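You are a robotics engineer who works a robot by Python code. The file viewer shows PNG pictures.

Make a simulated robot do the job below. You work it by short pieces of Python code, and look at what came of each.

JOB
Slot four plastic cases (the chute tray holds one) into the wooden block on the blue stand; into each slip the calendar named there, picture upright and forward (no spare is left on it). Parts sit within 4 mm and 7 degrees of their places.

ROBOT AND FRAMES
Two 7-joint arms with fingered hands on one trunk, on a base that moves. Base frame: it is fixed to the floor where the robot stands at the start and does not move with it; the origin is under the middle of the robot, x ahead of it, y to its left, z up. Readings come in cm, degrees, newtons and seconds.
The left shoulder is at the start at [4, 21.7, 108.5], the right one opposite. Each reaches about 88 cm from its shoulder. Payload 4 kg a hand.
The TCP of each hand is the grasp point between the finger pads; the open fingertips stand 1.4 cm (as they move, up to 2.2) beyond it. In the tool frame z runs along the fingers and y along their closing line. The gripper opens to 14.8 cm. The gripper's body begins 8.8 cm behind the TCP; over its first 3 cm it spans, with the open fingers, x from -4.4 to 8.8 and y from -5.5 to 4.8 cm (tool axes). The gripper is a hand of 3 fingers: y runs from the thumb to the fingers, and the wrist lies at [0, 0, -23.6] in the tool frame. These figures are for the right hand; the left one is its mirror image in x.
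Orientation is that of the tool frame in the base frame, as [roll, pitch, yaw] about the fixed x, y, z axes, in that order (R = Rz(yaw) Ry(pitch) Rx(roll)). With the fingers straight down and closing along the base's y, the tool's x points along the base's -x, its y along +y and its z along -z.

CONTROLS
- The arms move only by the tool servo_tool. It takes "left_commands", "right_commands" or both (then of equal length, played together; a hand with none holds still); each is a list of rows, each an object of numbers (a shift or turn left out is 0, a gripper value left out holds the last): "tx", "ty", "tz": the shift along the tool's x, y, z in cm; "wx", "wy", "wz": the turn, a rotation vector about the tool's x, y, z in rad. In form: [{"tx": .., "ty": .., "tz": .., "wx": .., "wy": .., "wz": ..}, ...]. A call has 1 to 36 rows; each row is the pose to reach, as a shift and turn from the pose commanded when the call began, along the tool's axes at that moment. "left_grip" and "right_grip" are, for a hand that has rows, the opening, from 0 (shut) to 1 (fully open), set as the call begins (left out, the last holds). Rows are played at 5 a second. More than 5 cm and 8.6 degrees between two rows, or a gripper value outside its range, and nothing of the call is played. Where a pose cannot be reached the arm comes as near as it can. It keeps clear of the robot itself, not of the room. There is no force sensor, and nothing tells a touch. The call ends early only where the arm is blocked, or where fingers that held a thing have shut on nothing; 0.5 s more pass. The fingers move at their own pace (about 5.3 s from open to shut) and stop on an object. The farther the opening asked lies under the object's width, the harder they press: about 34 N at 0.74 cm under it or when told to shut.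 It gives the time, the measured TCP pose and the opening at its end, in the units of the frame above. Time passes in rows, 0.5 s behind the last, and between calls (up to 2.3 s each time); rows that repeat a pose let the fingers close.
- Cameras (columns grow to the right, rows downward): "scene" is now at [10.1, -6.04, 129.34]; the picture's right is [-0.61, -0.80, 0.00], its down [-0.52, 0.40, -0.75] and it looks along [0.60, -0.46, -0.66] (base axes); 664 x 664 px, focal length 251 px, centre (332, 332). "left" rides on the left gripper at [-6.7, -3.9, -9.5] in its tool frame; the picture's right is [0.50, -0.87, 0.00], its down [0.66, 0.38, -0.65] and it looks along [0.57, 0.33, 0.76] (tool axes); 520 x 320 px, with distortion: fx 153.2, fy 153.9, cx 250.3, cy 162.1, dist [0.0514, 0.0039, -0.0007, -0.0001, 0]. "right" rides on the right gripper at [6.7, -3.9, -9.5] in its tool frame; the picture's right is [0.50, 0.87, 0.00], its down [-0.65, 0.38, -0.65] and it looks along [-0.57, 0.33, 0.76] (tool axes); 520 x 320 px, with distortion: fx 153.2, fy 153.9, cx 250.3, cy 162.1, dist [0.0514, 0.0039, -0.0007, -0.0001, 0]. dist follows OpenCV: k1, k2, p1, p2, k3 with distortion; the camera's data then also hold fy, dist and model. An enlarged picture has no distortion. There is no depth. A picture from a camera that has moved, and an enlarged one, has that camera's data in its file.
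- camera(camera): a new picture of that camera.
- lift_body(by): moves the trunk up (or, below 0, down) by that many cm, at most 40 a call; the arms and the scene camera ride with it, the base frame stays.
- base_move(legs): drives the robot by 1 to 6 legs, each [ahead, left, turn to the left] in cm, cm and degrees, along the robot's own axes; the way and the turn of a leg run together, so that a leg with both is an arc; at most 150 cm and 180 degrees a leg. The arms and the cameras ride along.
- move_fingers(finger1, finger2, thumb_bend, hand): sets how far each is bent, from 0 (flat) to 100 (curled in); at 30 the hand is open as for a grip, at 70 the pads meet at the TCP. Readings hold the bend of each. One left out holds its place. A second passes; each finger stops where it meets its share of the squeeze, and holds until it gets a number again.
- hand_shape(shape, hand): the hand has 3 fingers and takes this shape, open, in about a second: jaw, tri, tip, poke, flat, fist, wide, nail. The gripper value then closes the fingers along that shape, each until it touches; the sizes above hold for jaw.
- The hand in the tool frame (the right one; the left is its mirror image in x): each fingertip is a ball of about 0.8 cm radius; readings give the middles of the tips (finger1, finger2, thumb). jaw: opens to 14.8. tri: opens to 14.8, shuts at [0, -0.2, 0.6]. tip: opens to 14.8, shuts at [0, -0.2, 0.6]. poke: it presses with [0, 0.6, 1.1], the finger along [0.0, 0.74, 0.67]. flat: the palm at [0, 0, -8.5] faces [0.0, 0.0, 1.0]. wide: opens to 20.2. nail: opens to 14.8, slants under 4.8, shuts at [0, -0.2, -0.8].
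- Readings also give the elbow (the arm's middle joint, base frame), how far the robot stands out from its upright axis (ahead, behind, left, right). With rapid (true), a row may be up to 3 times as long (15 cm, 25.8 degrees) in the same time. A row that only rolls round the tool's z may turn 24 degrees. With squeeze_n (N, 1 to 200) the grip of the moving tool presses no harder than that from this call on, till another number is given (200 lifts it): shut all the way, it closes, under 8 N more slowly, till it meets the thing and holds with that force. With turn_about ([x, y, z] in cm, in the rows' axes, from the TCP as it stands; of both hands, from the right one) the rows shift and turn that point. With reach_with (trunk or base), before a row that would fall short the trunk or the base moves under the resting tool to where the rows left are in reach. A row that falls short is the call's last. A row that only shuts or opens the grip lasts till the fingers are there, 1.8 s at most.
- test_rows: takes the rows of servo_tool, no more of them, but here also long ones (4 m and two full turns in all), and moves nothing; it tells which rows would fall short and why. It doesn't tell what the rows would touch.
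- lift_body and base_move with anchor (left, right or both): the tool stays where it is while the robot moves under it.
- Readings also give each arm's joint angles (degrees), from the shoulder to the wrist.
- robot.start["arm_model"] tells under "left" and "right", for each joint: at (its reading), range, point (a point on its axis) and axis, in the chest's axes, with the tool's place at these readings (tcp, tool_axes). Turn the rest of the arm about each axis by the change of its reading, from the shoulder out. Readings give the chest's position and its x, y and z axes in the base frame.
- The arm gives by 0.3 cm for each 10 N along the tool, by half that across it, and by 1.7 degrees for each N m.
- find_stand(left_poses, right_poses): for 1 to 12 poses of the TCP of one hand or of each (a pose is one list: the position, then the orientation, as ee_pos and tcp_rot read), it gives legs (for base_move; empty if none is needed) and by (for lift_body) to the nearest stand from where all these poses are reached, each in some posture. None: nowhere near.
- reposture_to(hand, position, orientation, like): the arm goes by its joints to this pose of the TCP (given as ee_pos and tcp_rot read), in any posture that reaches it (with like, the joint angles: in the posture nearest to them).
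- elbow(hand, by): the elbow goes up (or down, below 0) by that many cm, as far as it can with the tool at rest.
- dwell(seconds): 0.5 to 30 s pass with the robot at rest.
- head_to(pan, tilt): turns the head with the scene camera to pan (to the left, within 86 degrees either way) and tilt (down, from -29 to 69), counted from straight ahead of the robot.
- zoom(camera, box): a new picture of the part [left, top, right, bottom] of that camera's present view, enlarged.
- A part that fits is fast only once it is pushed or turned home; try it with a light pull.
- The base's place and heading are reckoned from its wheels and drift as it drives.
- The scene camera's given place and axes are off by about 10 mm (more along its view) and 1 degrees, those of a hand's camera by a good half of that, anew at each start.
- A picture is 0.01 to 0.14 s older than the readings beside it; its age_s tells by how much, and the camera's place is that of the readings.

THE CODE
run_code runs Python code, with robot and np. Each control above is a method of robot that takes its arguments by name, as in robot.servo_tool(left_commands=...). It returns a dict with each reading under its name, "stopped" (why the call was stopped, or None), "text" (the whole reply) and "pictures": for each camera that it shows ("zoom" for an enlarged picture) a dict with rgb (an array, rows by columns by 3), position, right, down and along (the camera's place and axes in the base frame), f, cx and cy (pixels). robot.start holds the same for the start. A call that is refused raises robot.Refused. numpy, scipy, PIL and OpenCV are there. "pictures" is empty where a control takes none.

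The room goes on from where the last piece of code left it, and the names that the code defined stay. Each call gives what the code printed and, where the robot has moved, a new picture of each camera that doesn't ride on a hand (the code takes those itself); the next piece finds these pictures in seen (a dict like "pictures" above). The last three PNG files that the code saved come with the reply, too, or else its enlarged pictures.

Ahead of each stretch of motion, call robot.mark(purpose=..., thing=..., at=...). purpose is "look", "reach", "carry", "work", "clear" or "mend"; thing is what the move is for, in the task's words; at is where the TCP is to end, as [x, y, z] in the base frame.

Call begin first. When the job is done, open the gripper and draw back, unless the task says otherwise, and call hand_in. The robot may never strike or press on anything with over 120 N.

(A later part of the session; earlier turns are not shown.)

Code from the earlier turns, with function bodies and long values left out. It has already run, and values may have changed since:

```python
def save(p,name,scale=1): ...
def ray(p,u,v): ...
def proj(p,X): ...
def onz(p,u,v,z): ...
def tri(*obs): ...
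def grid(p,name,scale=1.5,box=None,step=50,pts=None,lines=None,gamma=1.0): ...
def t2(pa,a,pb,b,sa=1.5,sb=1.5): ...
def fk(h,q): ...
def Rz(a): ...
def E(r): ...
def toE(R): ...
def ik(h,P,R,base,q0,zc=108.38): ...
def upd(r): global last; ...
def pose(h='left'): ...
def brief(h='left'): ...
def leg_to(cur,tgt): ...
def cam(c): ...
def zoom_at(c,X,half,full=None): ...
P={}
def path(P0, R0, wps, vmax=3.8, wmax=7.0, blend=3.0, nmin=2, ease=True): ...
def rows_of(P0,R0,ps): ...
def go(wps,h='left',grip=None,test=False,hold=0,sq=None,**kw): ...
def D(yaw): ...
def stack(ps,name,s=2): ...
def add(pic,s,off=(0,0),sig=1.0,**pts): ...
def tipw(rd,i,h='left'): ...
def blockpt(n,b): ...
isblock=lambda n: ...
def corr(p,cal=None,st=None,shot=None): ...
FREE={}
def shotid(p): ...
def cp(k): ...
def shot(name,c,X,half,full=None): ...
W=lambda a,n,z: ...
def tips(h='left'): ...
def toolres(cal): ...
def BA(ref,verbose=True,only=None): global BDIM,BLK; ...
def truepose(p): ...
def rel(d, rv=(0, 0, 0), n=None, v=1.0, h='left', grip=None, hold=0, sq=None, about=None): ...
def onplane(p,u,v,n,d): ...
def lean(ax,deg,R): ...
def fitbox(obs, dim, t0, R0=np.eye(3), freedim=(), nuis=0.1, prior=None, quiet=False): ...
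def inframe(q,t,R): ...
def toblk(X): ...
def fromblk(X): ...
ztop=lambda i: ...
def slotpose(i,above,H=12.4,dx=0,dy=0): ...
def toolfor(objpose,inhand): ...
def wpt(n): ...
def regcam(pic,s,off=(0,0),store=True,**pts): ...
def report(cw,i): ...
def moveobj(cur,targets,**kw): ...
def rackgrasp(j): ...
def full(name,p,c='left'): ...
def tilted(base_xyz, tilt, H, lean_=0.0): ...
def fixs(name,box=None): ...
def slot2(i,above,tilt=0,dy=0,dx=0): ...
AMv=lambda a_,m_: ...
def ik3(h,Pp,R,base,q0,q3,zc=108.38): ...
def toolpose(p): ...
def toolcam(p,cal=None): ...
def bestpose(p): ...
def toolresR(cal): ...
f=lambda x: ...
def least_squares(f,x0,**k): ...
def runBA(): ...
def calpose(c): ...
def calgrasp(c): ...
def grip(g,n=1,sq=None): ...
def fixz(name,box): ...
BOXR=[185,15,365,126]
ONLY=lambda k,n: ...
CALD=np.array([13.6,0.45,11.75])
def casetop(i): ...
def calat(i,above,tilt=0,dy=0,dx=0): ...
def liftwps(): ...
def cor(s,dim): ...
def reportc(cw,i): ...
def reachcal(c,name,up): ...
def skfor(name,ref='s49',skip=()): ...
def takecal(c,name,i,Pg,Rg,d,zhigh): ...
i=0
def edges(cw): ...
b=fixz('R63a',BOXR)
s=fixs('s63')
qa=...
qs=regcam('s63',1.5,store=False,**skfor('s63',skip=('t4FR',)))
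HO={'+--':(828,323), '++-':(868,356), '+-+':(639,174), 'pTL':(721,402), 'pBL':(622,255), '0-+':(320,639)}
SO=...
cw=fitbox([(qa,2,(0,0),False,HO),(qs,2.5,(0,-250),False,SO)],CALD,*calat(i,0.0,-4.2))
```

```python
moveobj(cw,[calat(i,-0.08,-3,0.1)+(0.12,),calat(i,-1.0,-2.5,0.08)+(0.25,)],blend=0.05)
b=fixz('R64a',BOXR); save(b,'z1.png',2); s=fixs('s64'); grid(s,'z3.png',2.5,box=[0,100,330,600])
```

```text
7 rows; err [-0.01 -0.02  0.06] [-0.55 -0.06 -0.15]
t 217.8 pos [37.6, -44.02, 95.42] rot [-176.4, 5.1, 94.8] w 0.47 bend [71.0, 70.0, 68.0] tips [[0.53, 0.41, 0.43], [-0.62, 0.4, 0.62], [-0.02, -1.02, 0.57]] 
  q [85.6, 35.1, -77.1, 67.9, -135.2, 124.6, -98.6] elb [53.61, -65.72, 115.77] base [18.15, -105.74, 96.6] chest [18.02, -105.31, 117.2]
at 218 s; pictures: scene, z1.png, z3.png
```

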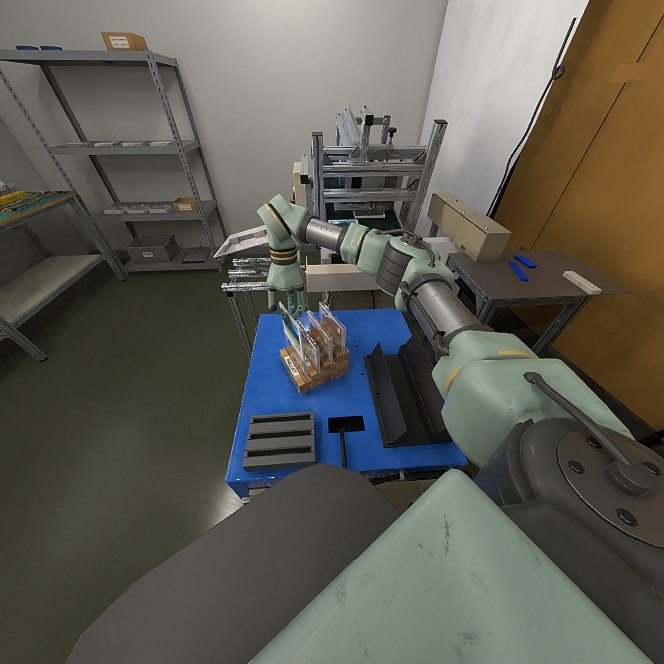

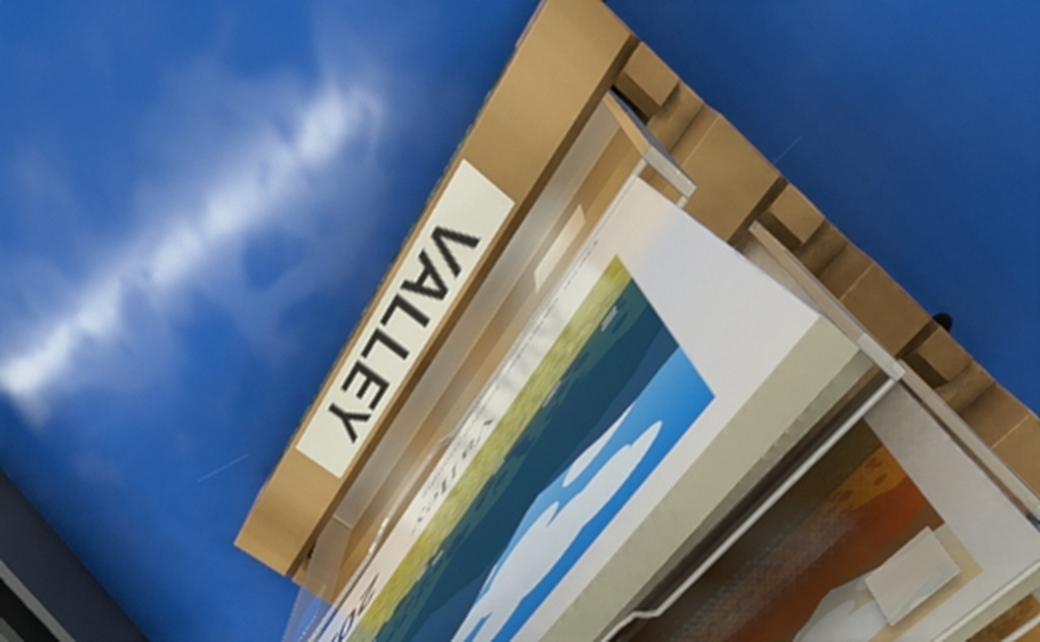

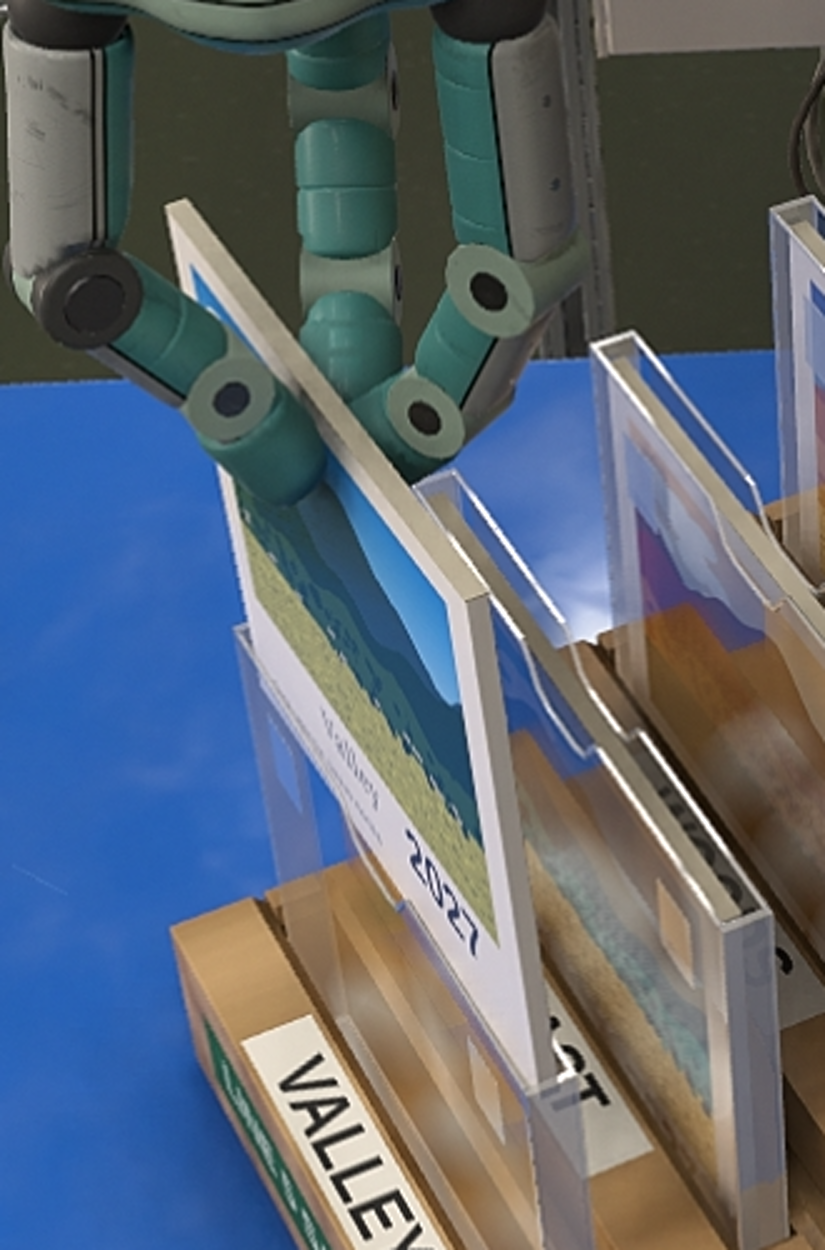

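```python
qa=regcam('R64a',2,store=False,l1FL=(464,158), l1BL=(515,204), l1FR=(295,448), l1BR=(340,479), t1FR=(232,544), k1FL=(652,145), k1BL=(698,187), k2BL=(906,372))
qs=regcam('s64',1.5,store=False,**skfor('s64',skip=('t4FR',)))
HO={'+--':(822,316), '++-':(862,349), '+-+':(634,173), 'pTL':(716,397), 'pBL':(617,253), '0-+':(322,639)}
SO={'---':(465,602), '-+-':(489,594), '+--':(164,206), '++-':(186,199), 'pTR':(445,603), 'pBR':(497,948), 'pBL':(252,597)}
cw=fitbox([(qa,2,(0,0),False,HO),(qs,2.5,(0,-250),False,SO)],CALD,*calat(i,-1,-2.5))
reportc(cw,i)
moveobj(cw,[calat(i,-2.4,0,0)+(0.5,),calat(i,-10.05,0,0)+(0.9,)],blend=0.1,test=True)
```

```text
R64a shift [ 0.03 -0.1  -0.03 -0.02  0.02  0.09] rms 0.36
{'k3FL': (0.0, -1.0), 'k1BR': (1.0, -1.0), 'k3BR': (1.5, -1.5), 'hole1': (0.5, -0.5), 'hole2': (0.5, -1.0), 'hole3': (0.5, -1.0), 't1FL': (0.5, -1.0), 't4BR': (1.0, -1.0)}
s64 shift [ 0.02 -0.2  -0.09 -0.02 -0.08 -0.01] rms 0.34
t [ 37.26 -44.41  90.04] rv [-0.51 -0.32  0.68] dim [13.6   0.45 11.75] sd [0.01 0.01 0.02 0.07 0.09 0.07] nuis [] rms 0.60 [((1, 'pBL'), -1.6)]
+0+ [-0.06  6.71 -1.34]
-0+ [ 0.07 -6.88 -0.62]
+0- [-0.13  7.32 10.39]
-0- [ 0.   -6.26 11.11]
13 every row is in reach
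right fingertips at the last pose, as now bent (base frame): [[38.1, -43.8, 85.9], [38.1, -45.0, 85.8], [36.6, -44.6, 85.8]]
at 218 s; pictures: scene
```

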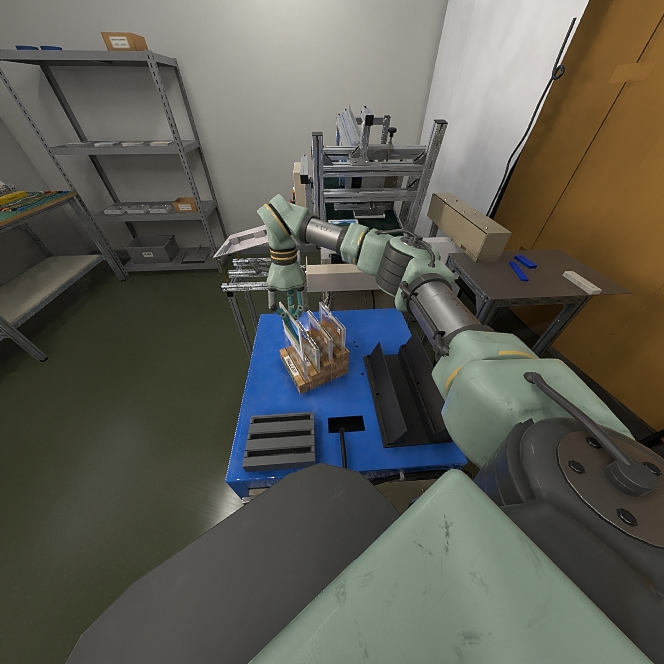

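```python
moveobj(cw,[calat(i,-2.4,0,0)+(0.5,),calat(i,-10.1,0,0)+(0.9,)],blend=0.1)
b=fixz('R65a',BOXR); save(b,'z2.png',2)
robot.mark(purpose='clear',thing='Valley calendar',at=pose()[0].tolist())
grip(0.2)
b=fixz('R66a',BOXR); save(b,'z1.png',2); save(fixs('s66'),'z3.png',1.5)
```

```text
13 rows; err [0.02 0.18 0.05] [0.16 0.05 0.16]
t 221.0 pos [37.7, -44.35, 86.37] rot [-176.2, 1.9, 94.3] w 0.47 bend [71.0, 70.0, 68.0] tips [[0.53, 0.41, 0.43], [-0.62, 0.4, 0.62], [-0.02, -1.02, 0.57]] 
  q [73.4, 36.7, -72.0, 72.4, -137.9, 112.9, -91.1] elb [55.07, -67.27, 109.15] base [18.15, -105.74, 96.6] chest [18.05, -105.37, 117.06]
t 222.4 pos [37.68, -44.33, 86.39] rot [-176.2, 1.9, 94.3] w 2.91 bend [62.0, 62.0, 62.0] tips [[1.82, 1.15, 0.55], [-1.97, 1.09, 0.64], [0.0, -2.28, 0.67]] 
  q [73.5, 36.7, -72.0, 72.3, -137.9, 112.9, -91.1] elb [55.07, -67.27, 109.15] base [18.15, -105.74, 96.6] chest [18.06, -105.37, 117.05]
at 222 s; pictures: scene, z2.png, z1.png, z3.png
```

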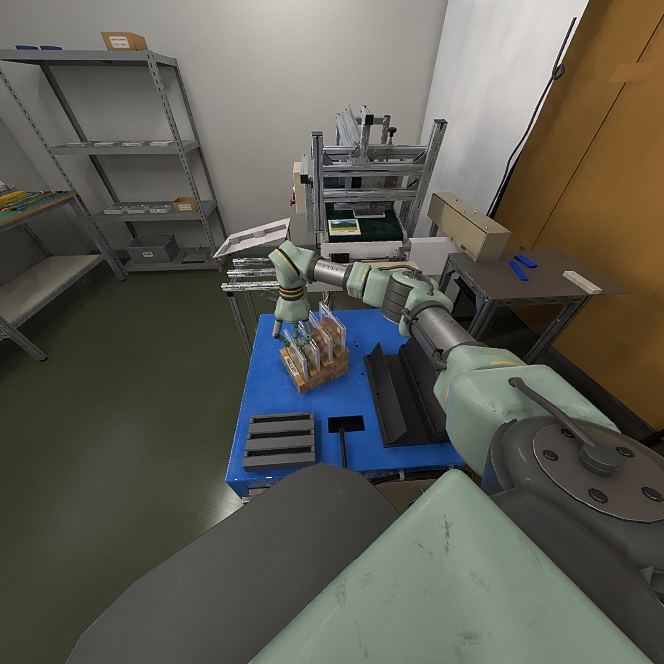

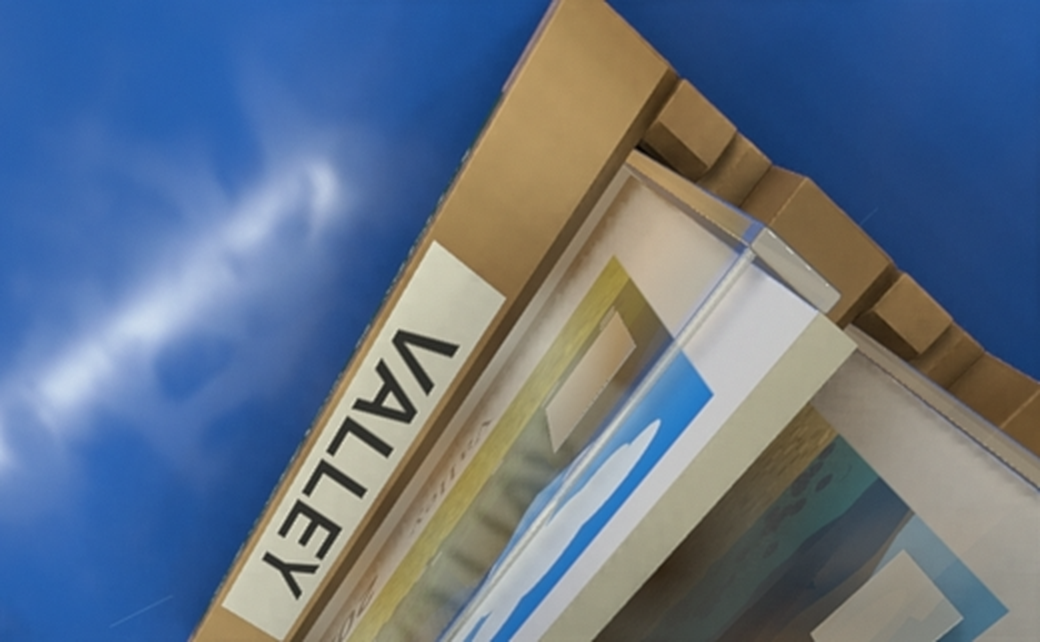

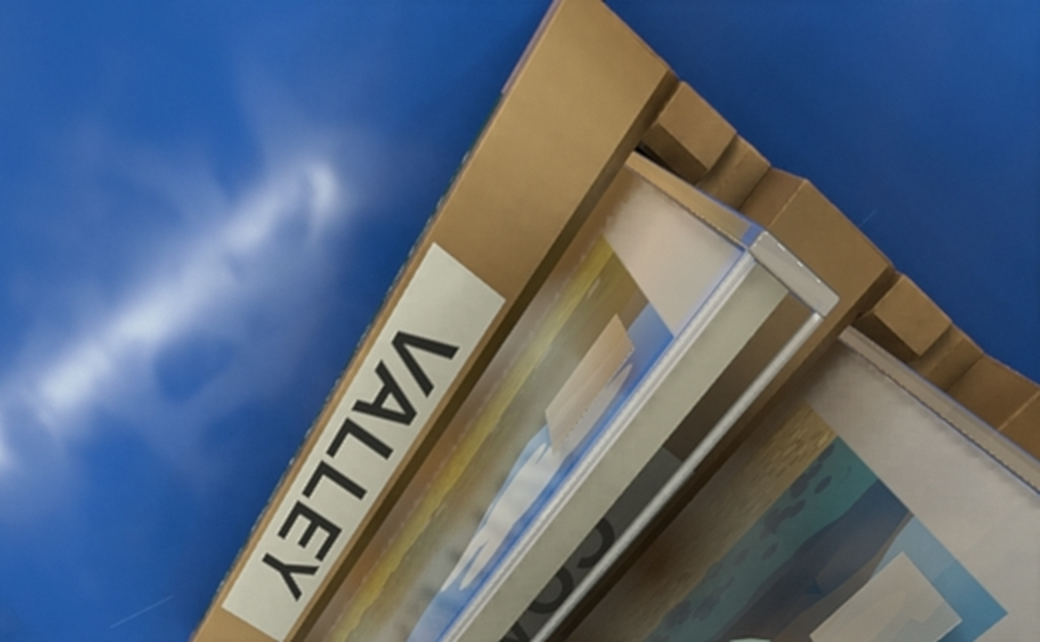

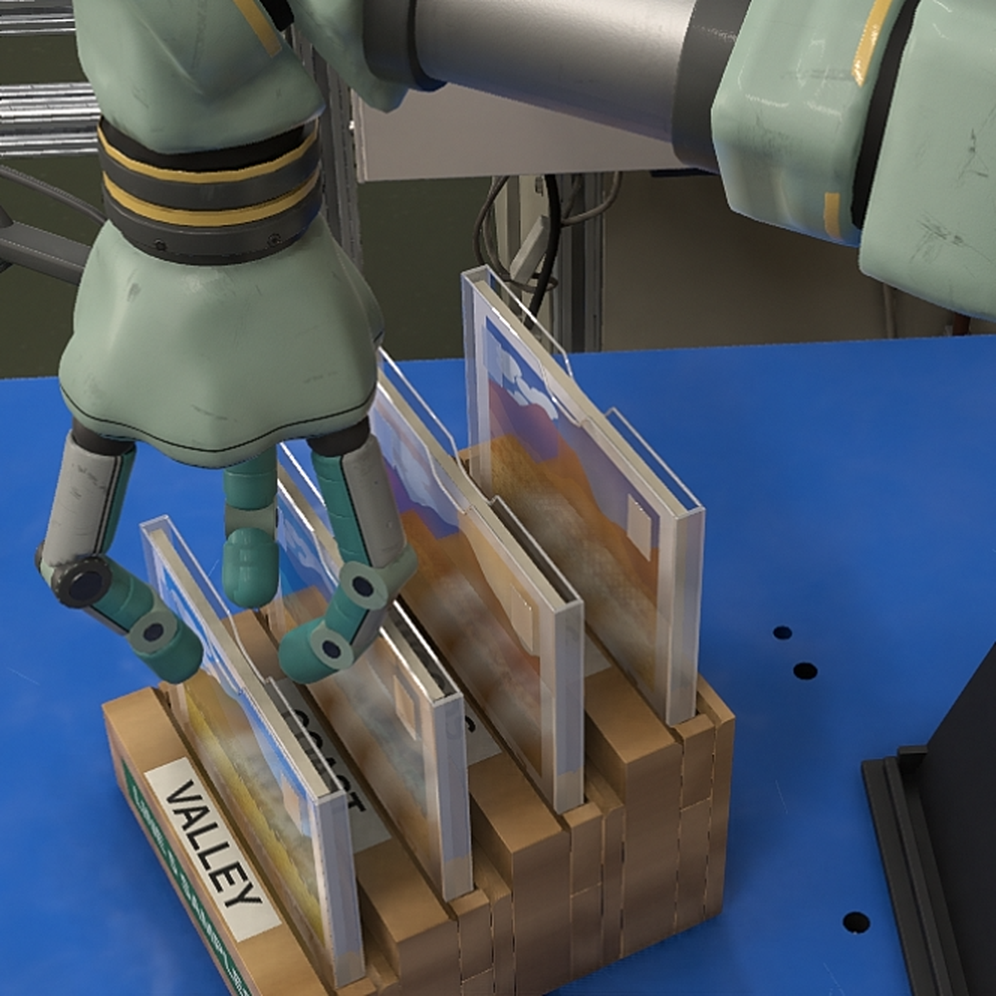

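```python
P0,R0=pose(); Pe=np.array([48,-58,108.])
print(robot.test_rows(right_commands=rows_of(P0,R0,path(P0,R0,[(P0+[0,0,9],R0,2.0),(Pe,D(85))],blend=2.0)))['text'])
robot.mark(purpose='clear',thing='wooden block with the four calendars',at=Pe.tolist())
go([(P0+[0,0,9],R0,2.0)])
full('R67',cam('right'),'right'); save(P['R67'],'z1.png',2)
go([(Pe,D(85),2.2)],grip=1.0)
save(fixs('s68'),'z3.png',1.5)
```

```text
every row is in reach
right fingertips at the last pose, as now bent (base frame): [[49.3, -56.3, 107.3], [49.0, -60.1, 107.3], [45.8, -57.9, 107.3]]
6 rows; err [-0.06  0.02 -0.16] [-0.01  0.1  -0.  ]
t 224.0 pos [37.62, -44.31, 95.23] rot [-176.1, 1.9, 94.3] w 2.91 bend [62.0, 62.0, 62.0] tips [[1.82, 1.15, 0.55], [-1.97, 1.09, 0.64], [0.0, -2.28, 0.67]] 
  q [84.3, 37.7, -75.5, 73.9, -135.2, 121.6, -93.6] elb [55.48, -66.4, 114.88] base [18.15, -105.74, 96.6] chest [18.05, -105.38, 117.05]
12 rows; err [ 0.37  0.07 -0.06] [0.11 0.09 0.1 ]
t 226.8 pos [48.37, -57.93, 107.94] rot [-179.9, -0.1, 85.1] w 14.75 bend [30.0, 30.0, 30.0] tips [[7.11, 4.14, 0.58], [-7.06, 4.15, 0.58], [-0.02, -8.2, 0.62]] 
  q [100.2, 61.6, -76.4, 105.8, -134.4, 142.0, -86.9] elb [67.42, -76.22, 121.66] base [18.15, -105.74, 96.6] chest [18.21, -105.39, 117.35]
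at 227 s; pictures: scene, z1.png, z3.png
```

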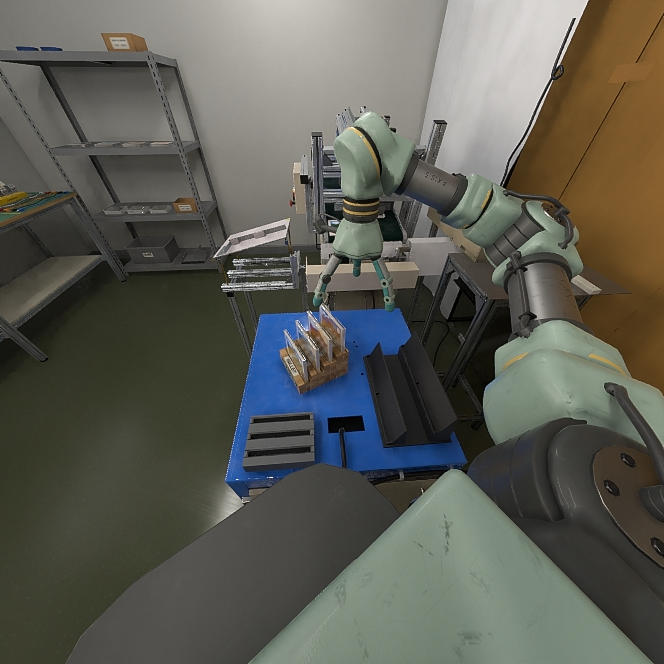

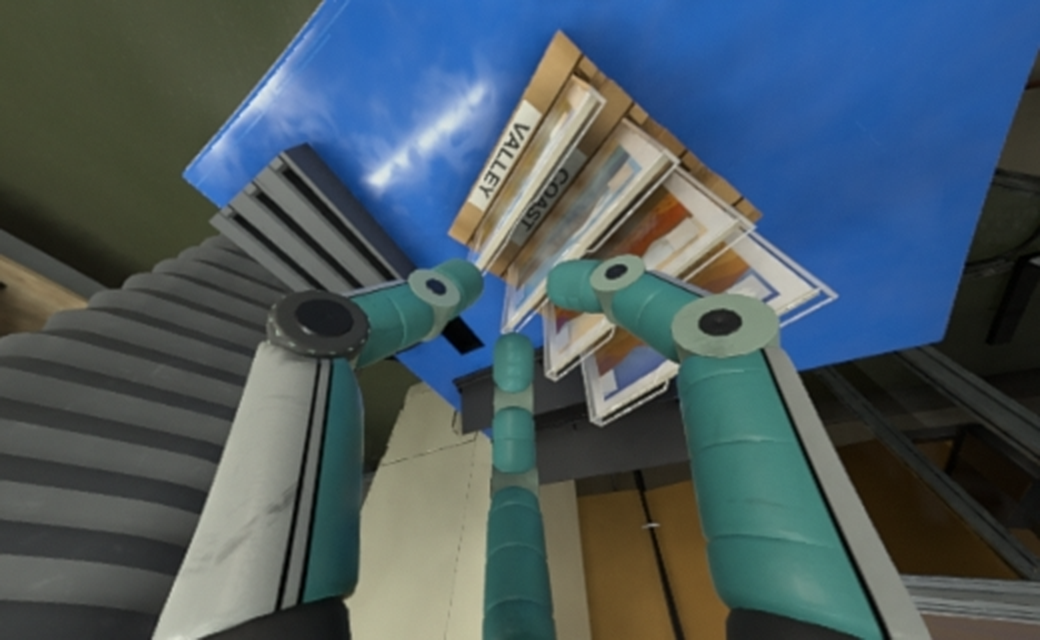

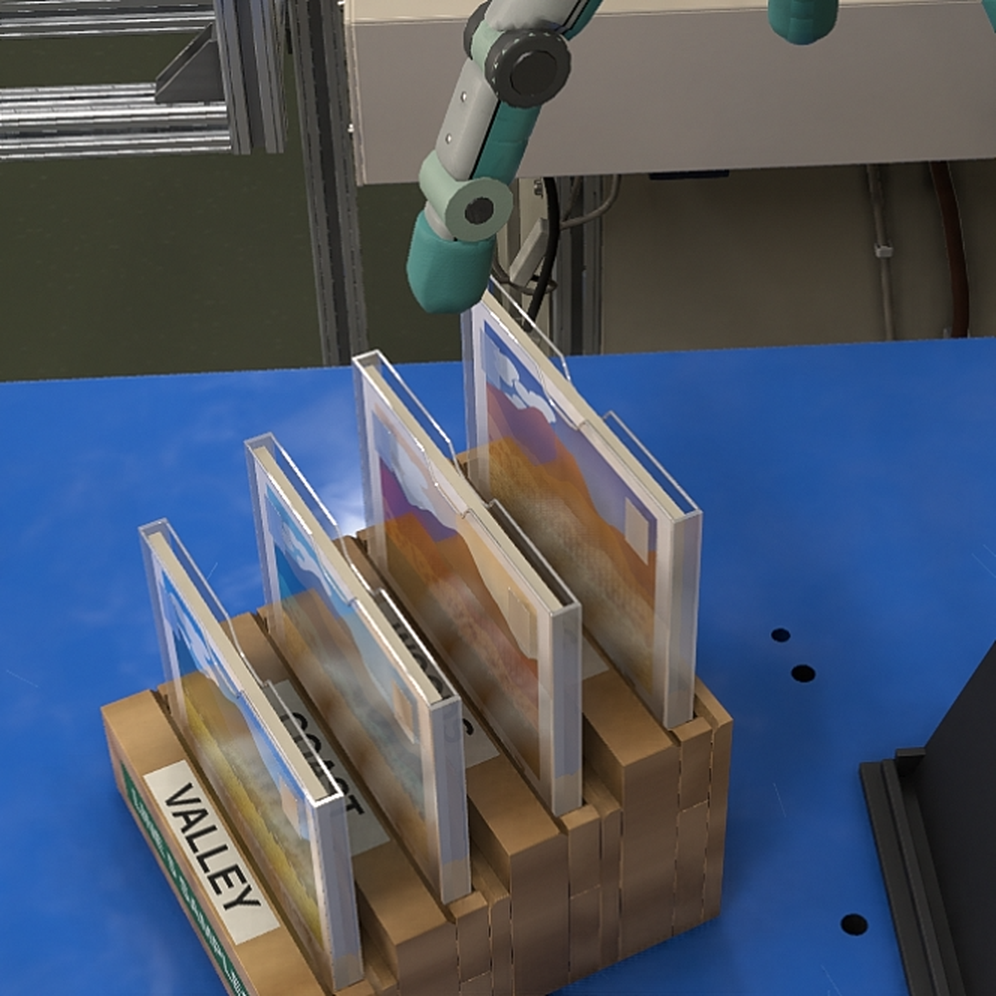

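```python
brief('left')
qs=regcam('s68',1.5,store=False,**skfor('s68',skip=('t4FR',)))
grid(qs,'z3.png',1.5,pts=[FREE[k] for k in FREE if k[0]=='k'])
save(shot('R68','right',np.array([43.5,-44.3,84]),60),'z1.png',2)
save(fixs('s68b',[200,180,480,480]),'z2.png',1.5)
```

```text
t 226.8 pos [-9.51, -64.76, 110.99] rot [179.8, 0.1, -119.7] w 3.43 bend [60.0, 61.0, 60.0] tips [[-2.24, 1.21, 0.58], [2.23, 1.21, 0.65], [0.0, -2.44, 0.59]] 
  q [122.3, 45.2, -102.5, 108.0, -103.5, 114.4, -103.3] elb [-30.37, -83.53, 131.68] base [18.15, -105.74, 96.6] chest [18.21, -105.39, 117.35]
{'k1FL': (-1.5, 0.0), 'k1BL': (-1.5, 0.0), 'k2FL': (-2.0, -1.0), 'k2BL': (-2.0, -0.5), 'k3FL': (-2.0, 0.5), 'k3BR': (-1.5, -1.0), 'hole1': (-1.5, 0.0), 'hole2': (-1.5, 0.0), 'hole3': (-1.5, -0.5), 't1FL': (-1.0, 0.0), 't4BR': (-1.5, -0.5)}
s68 shift [ 0.05 -0.2  -0.09 -0.01 -0.08 -0.01] rms 0.37
at 227 s; pictures: z3.png, z1.png, z2.png
```

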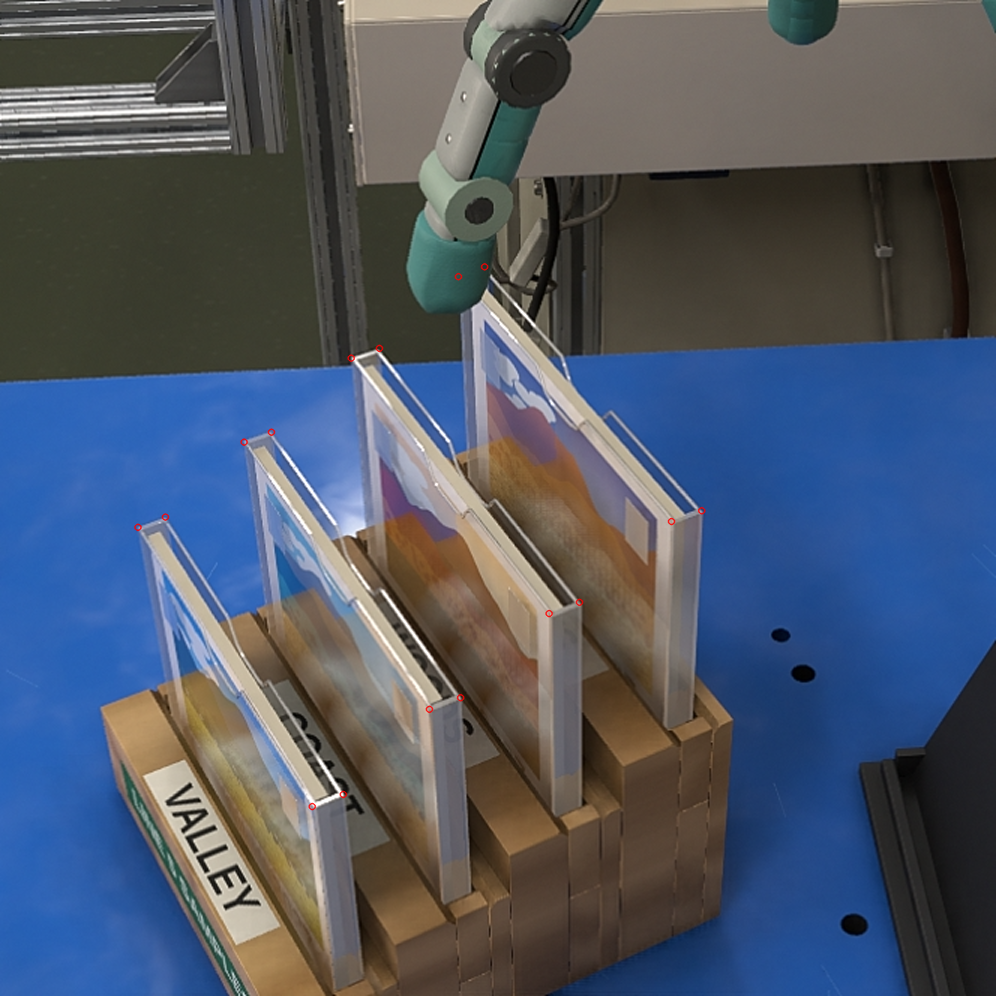

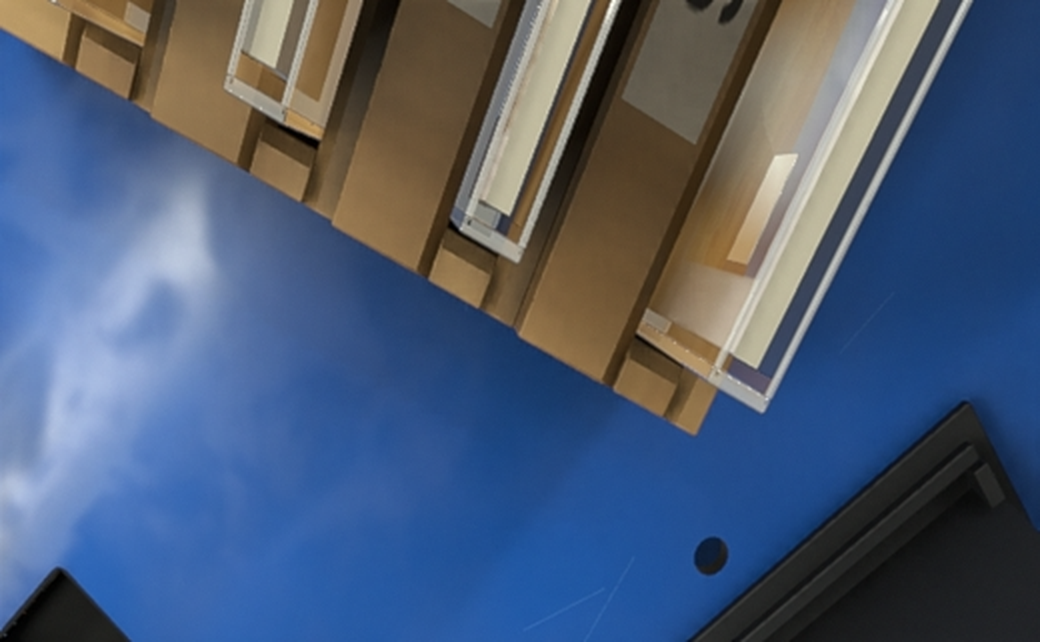

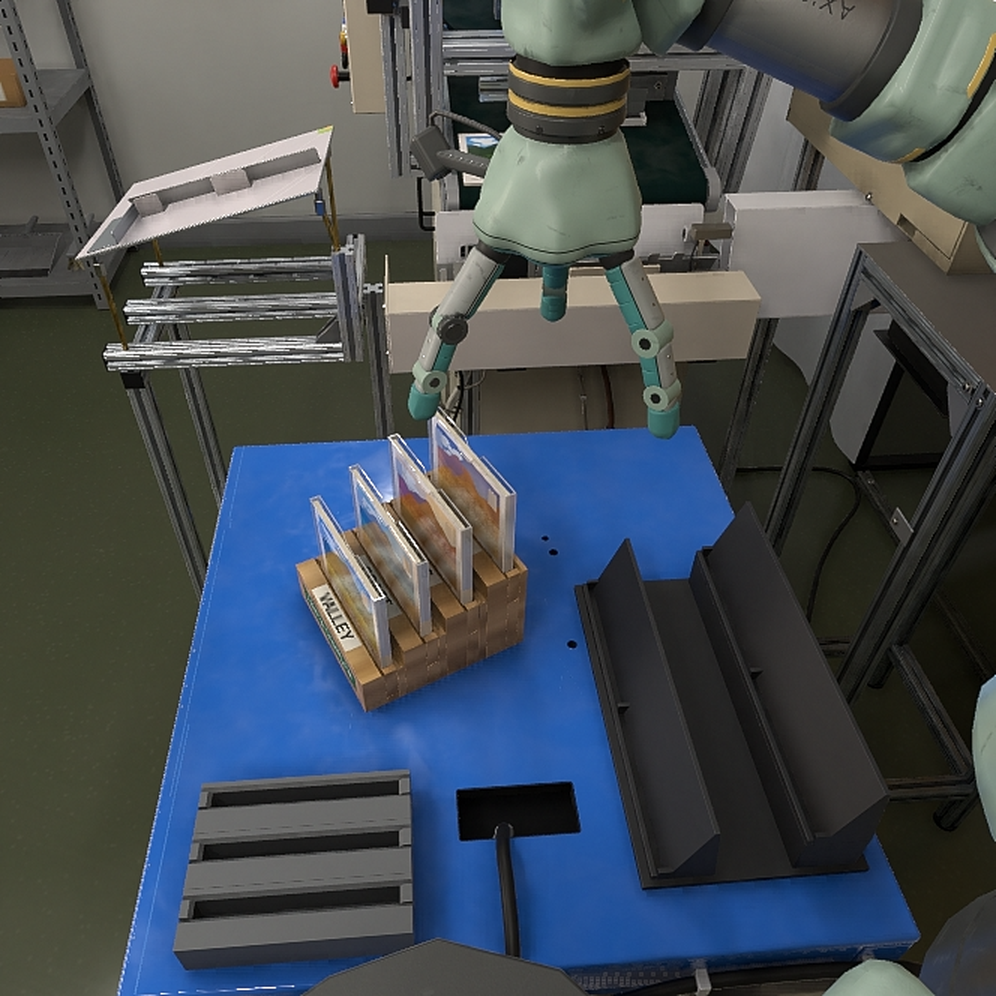

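Request:
hand_in()

```text
Handed in.
```

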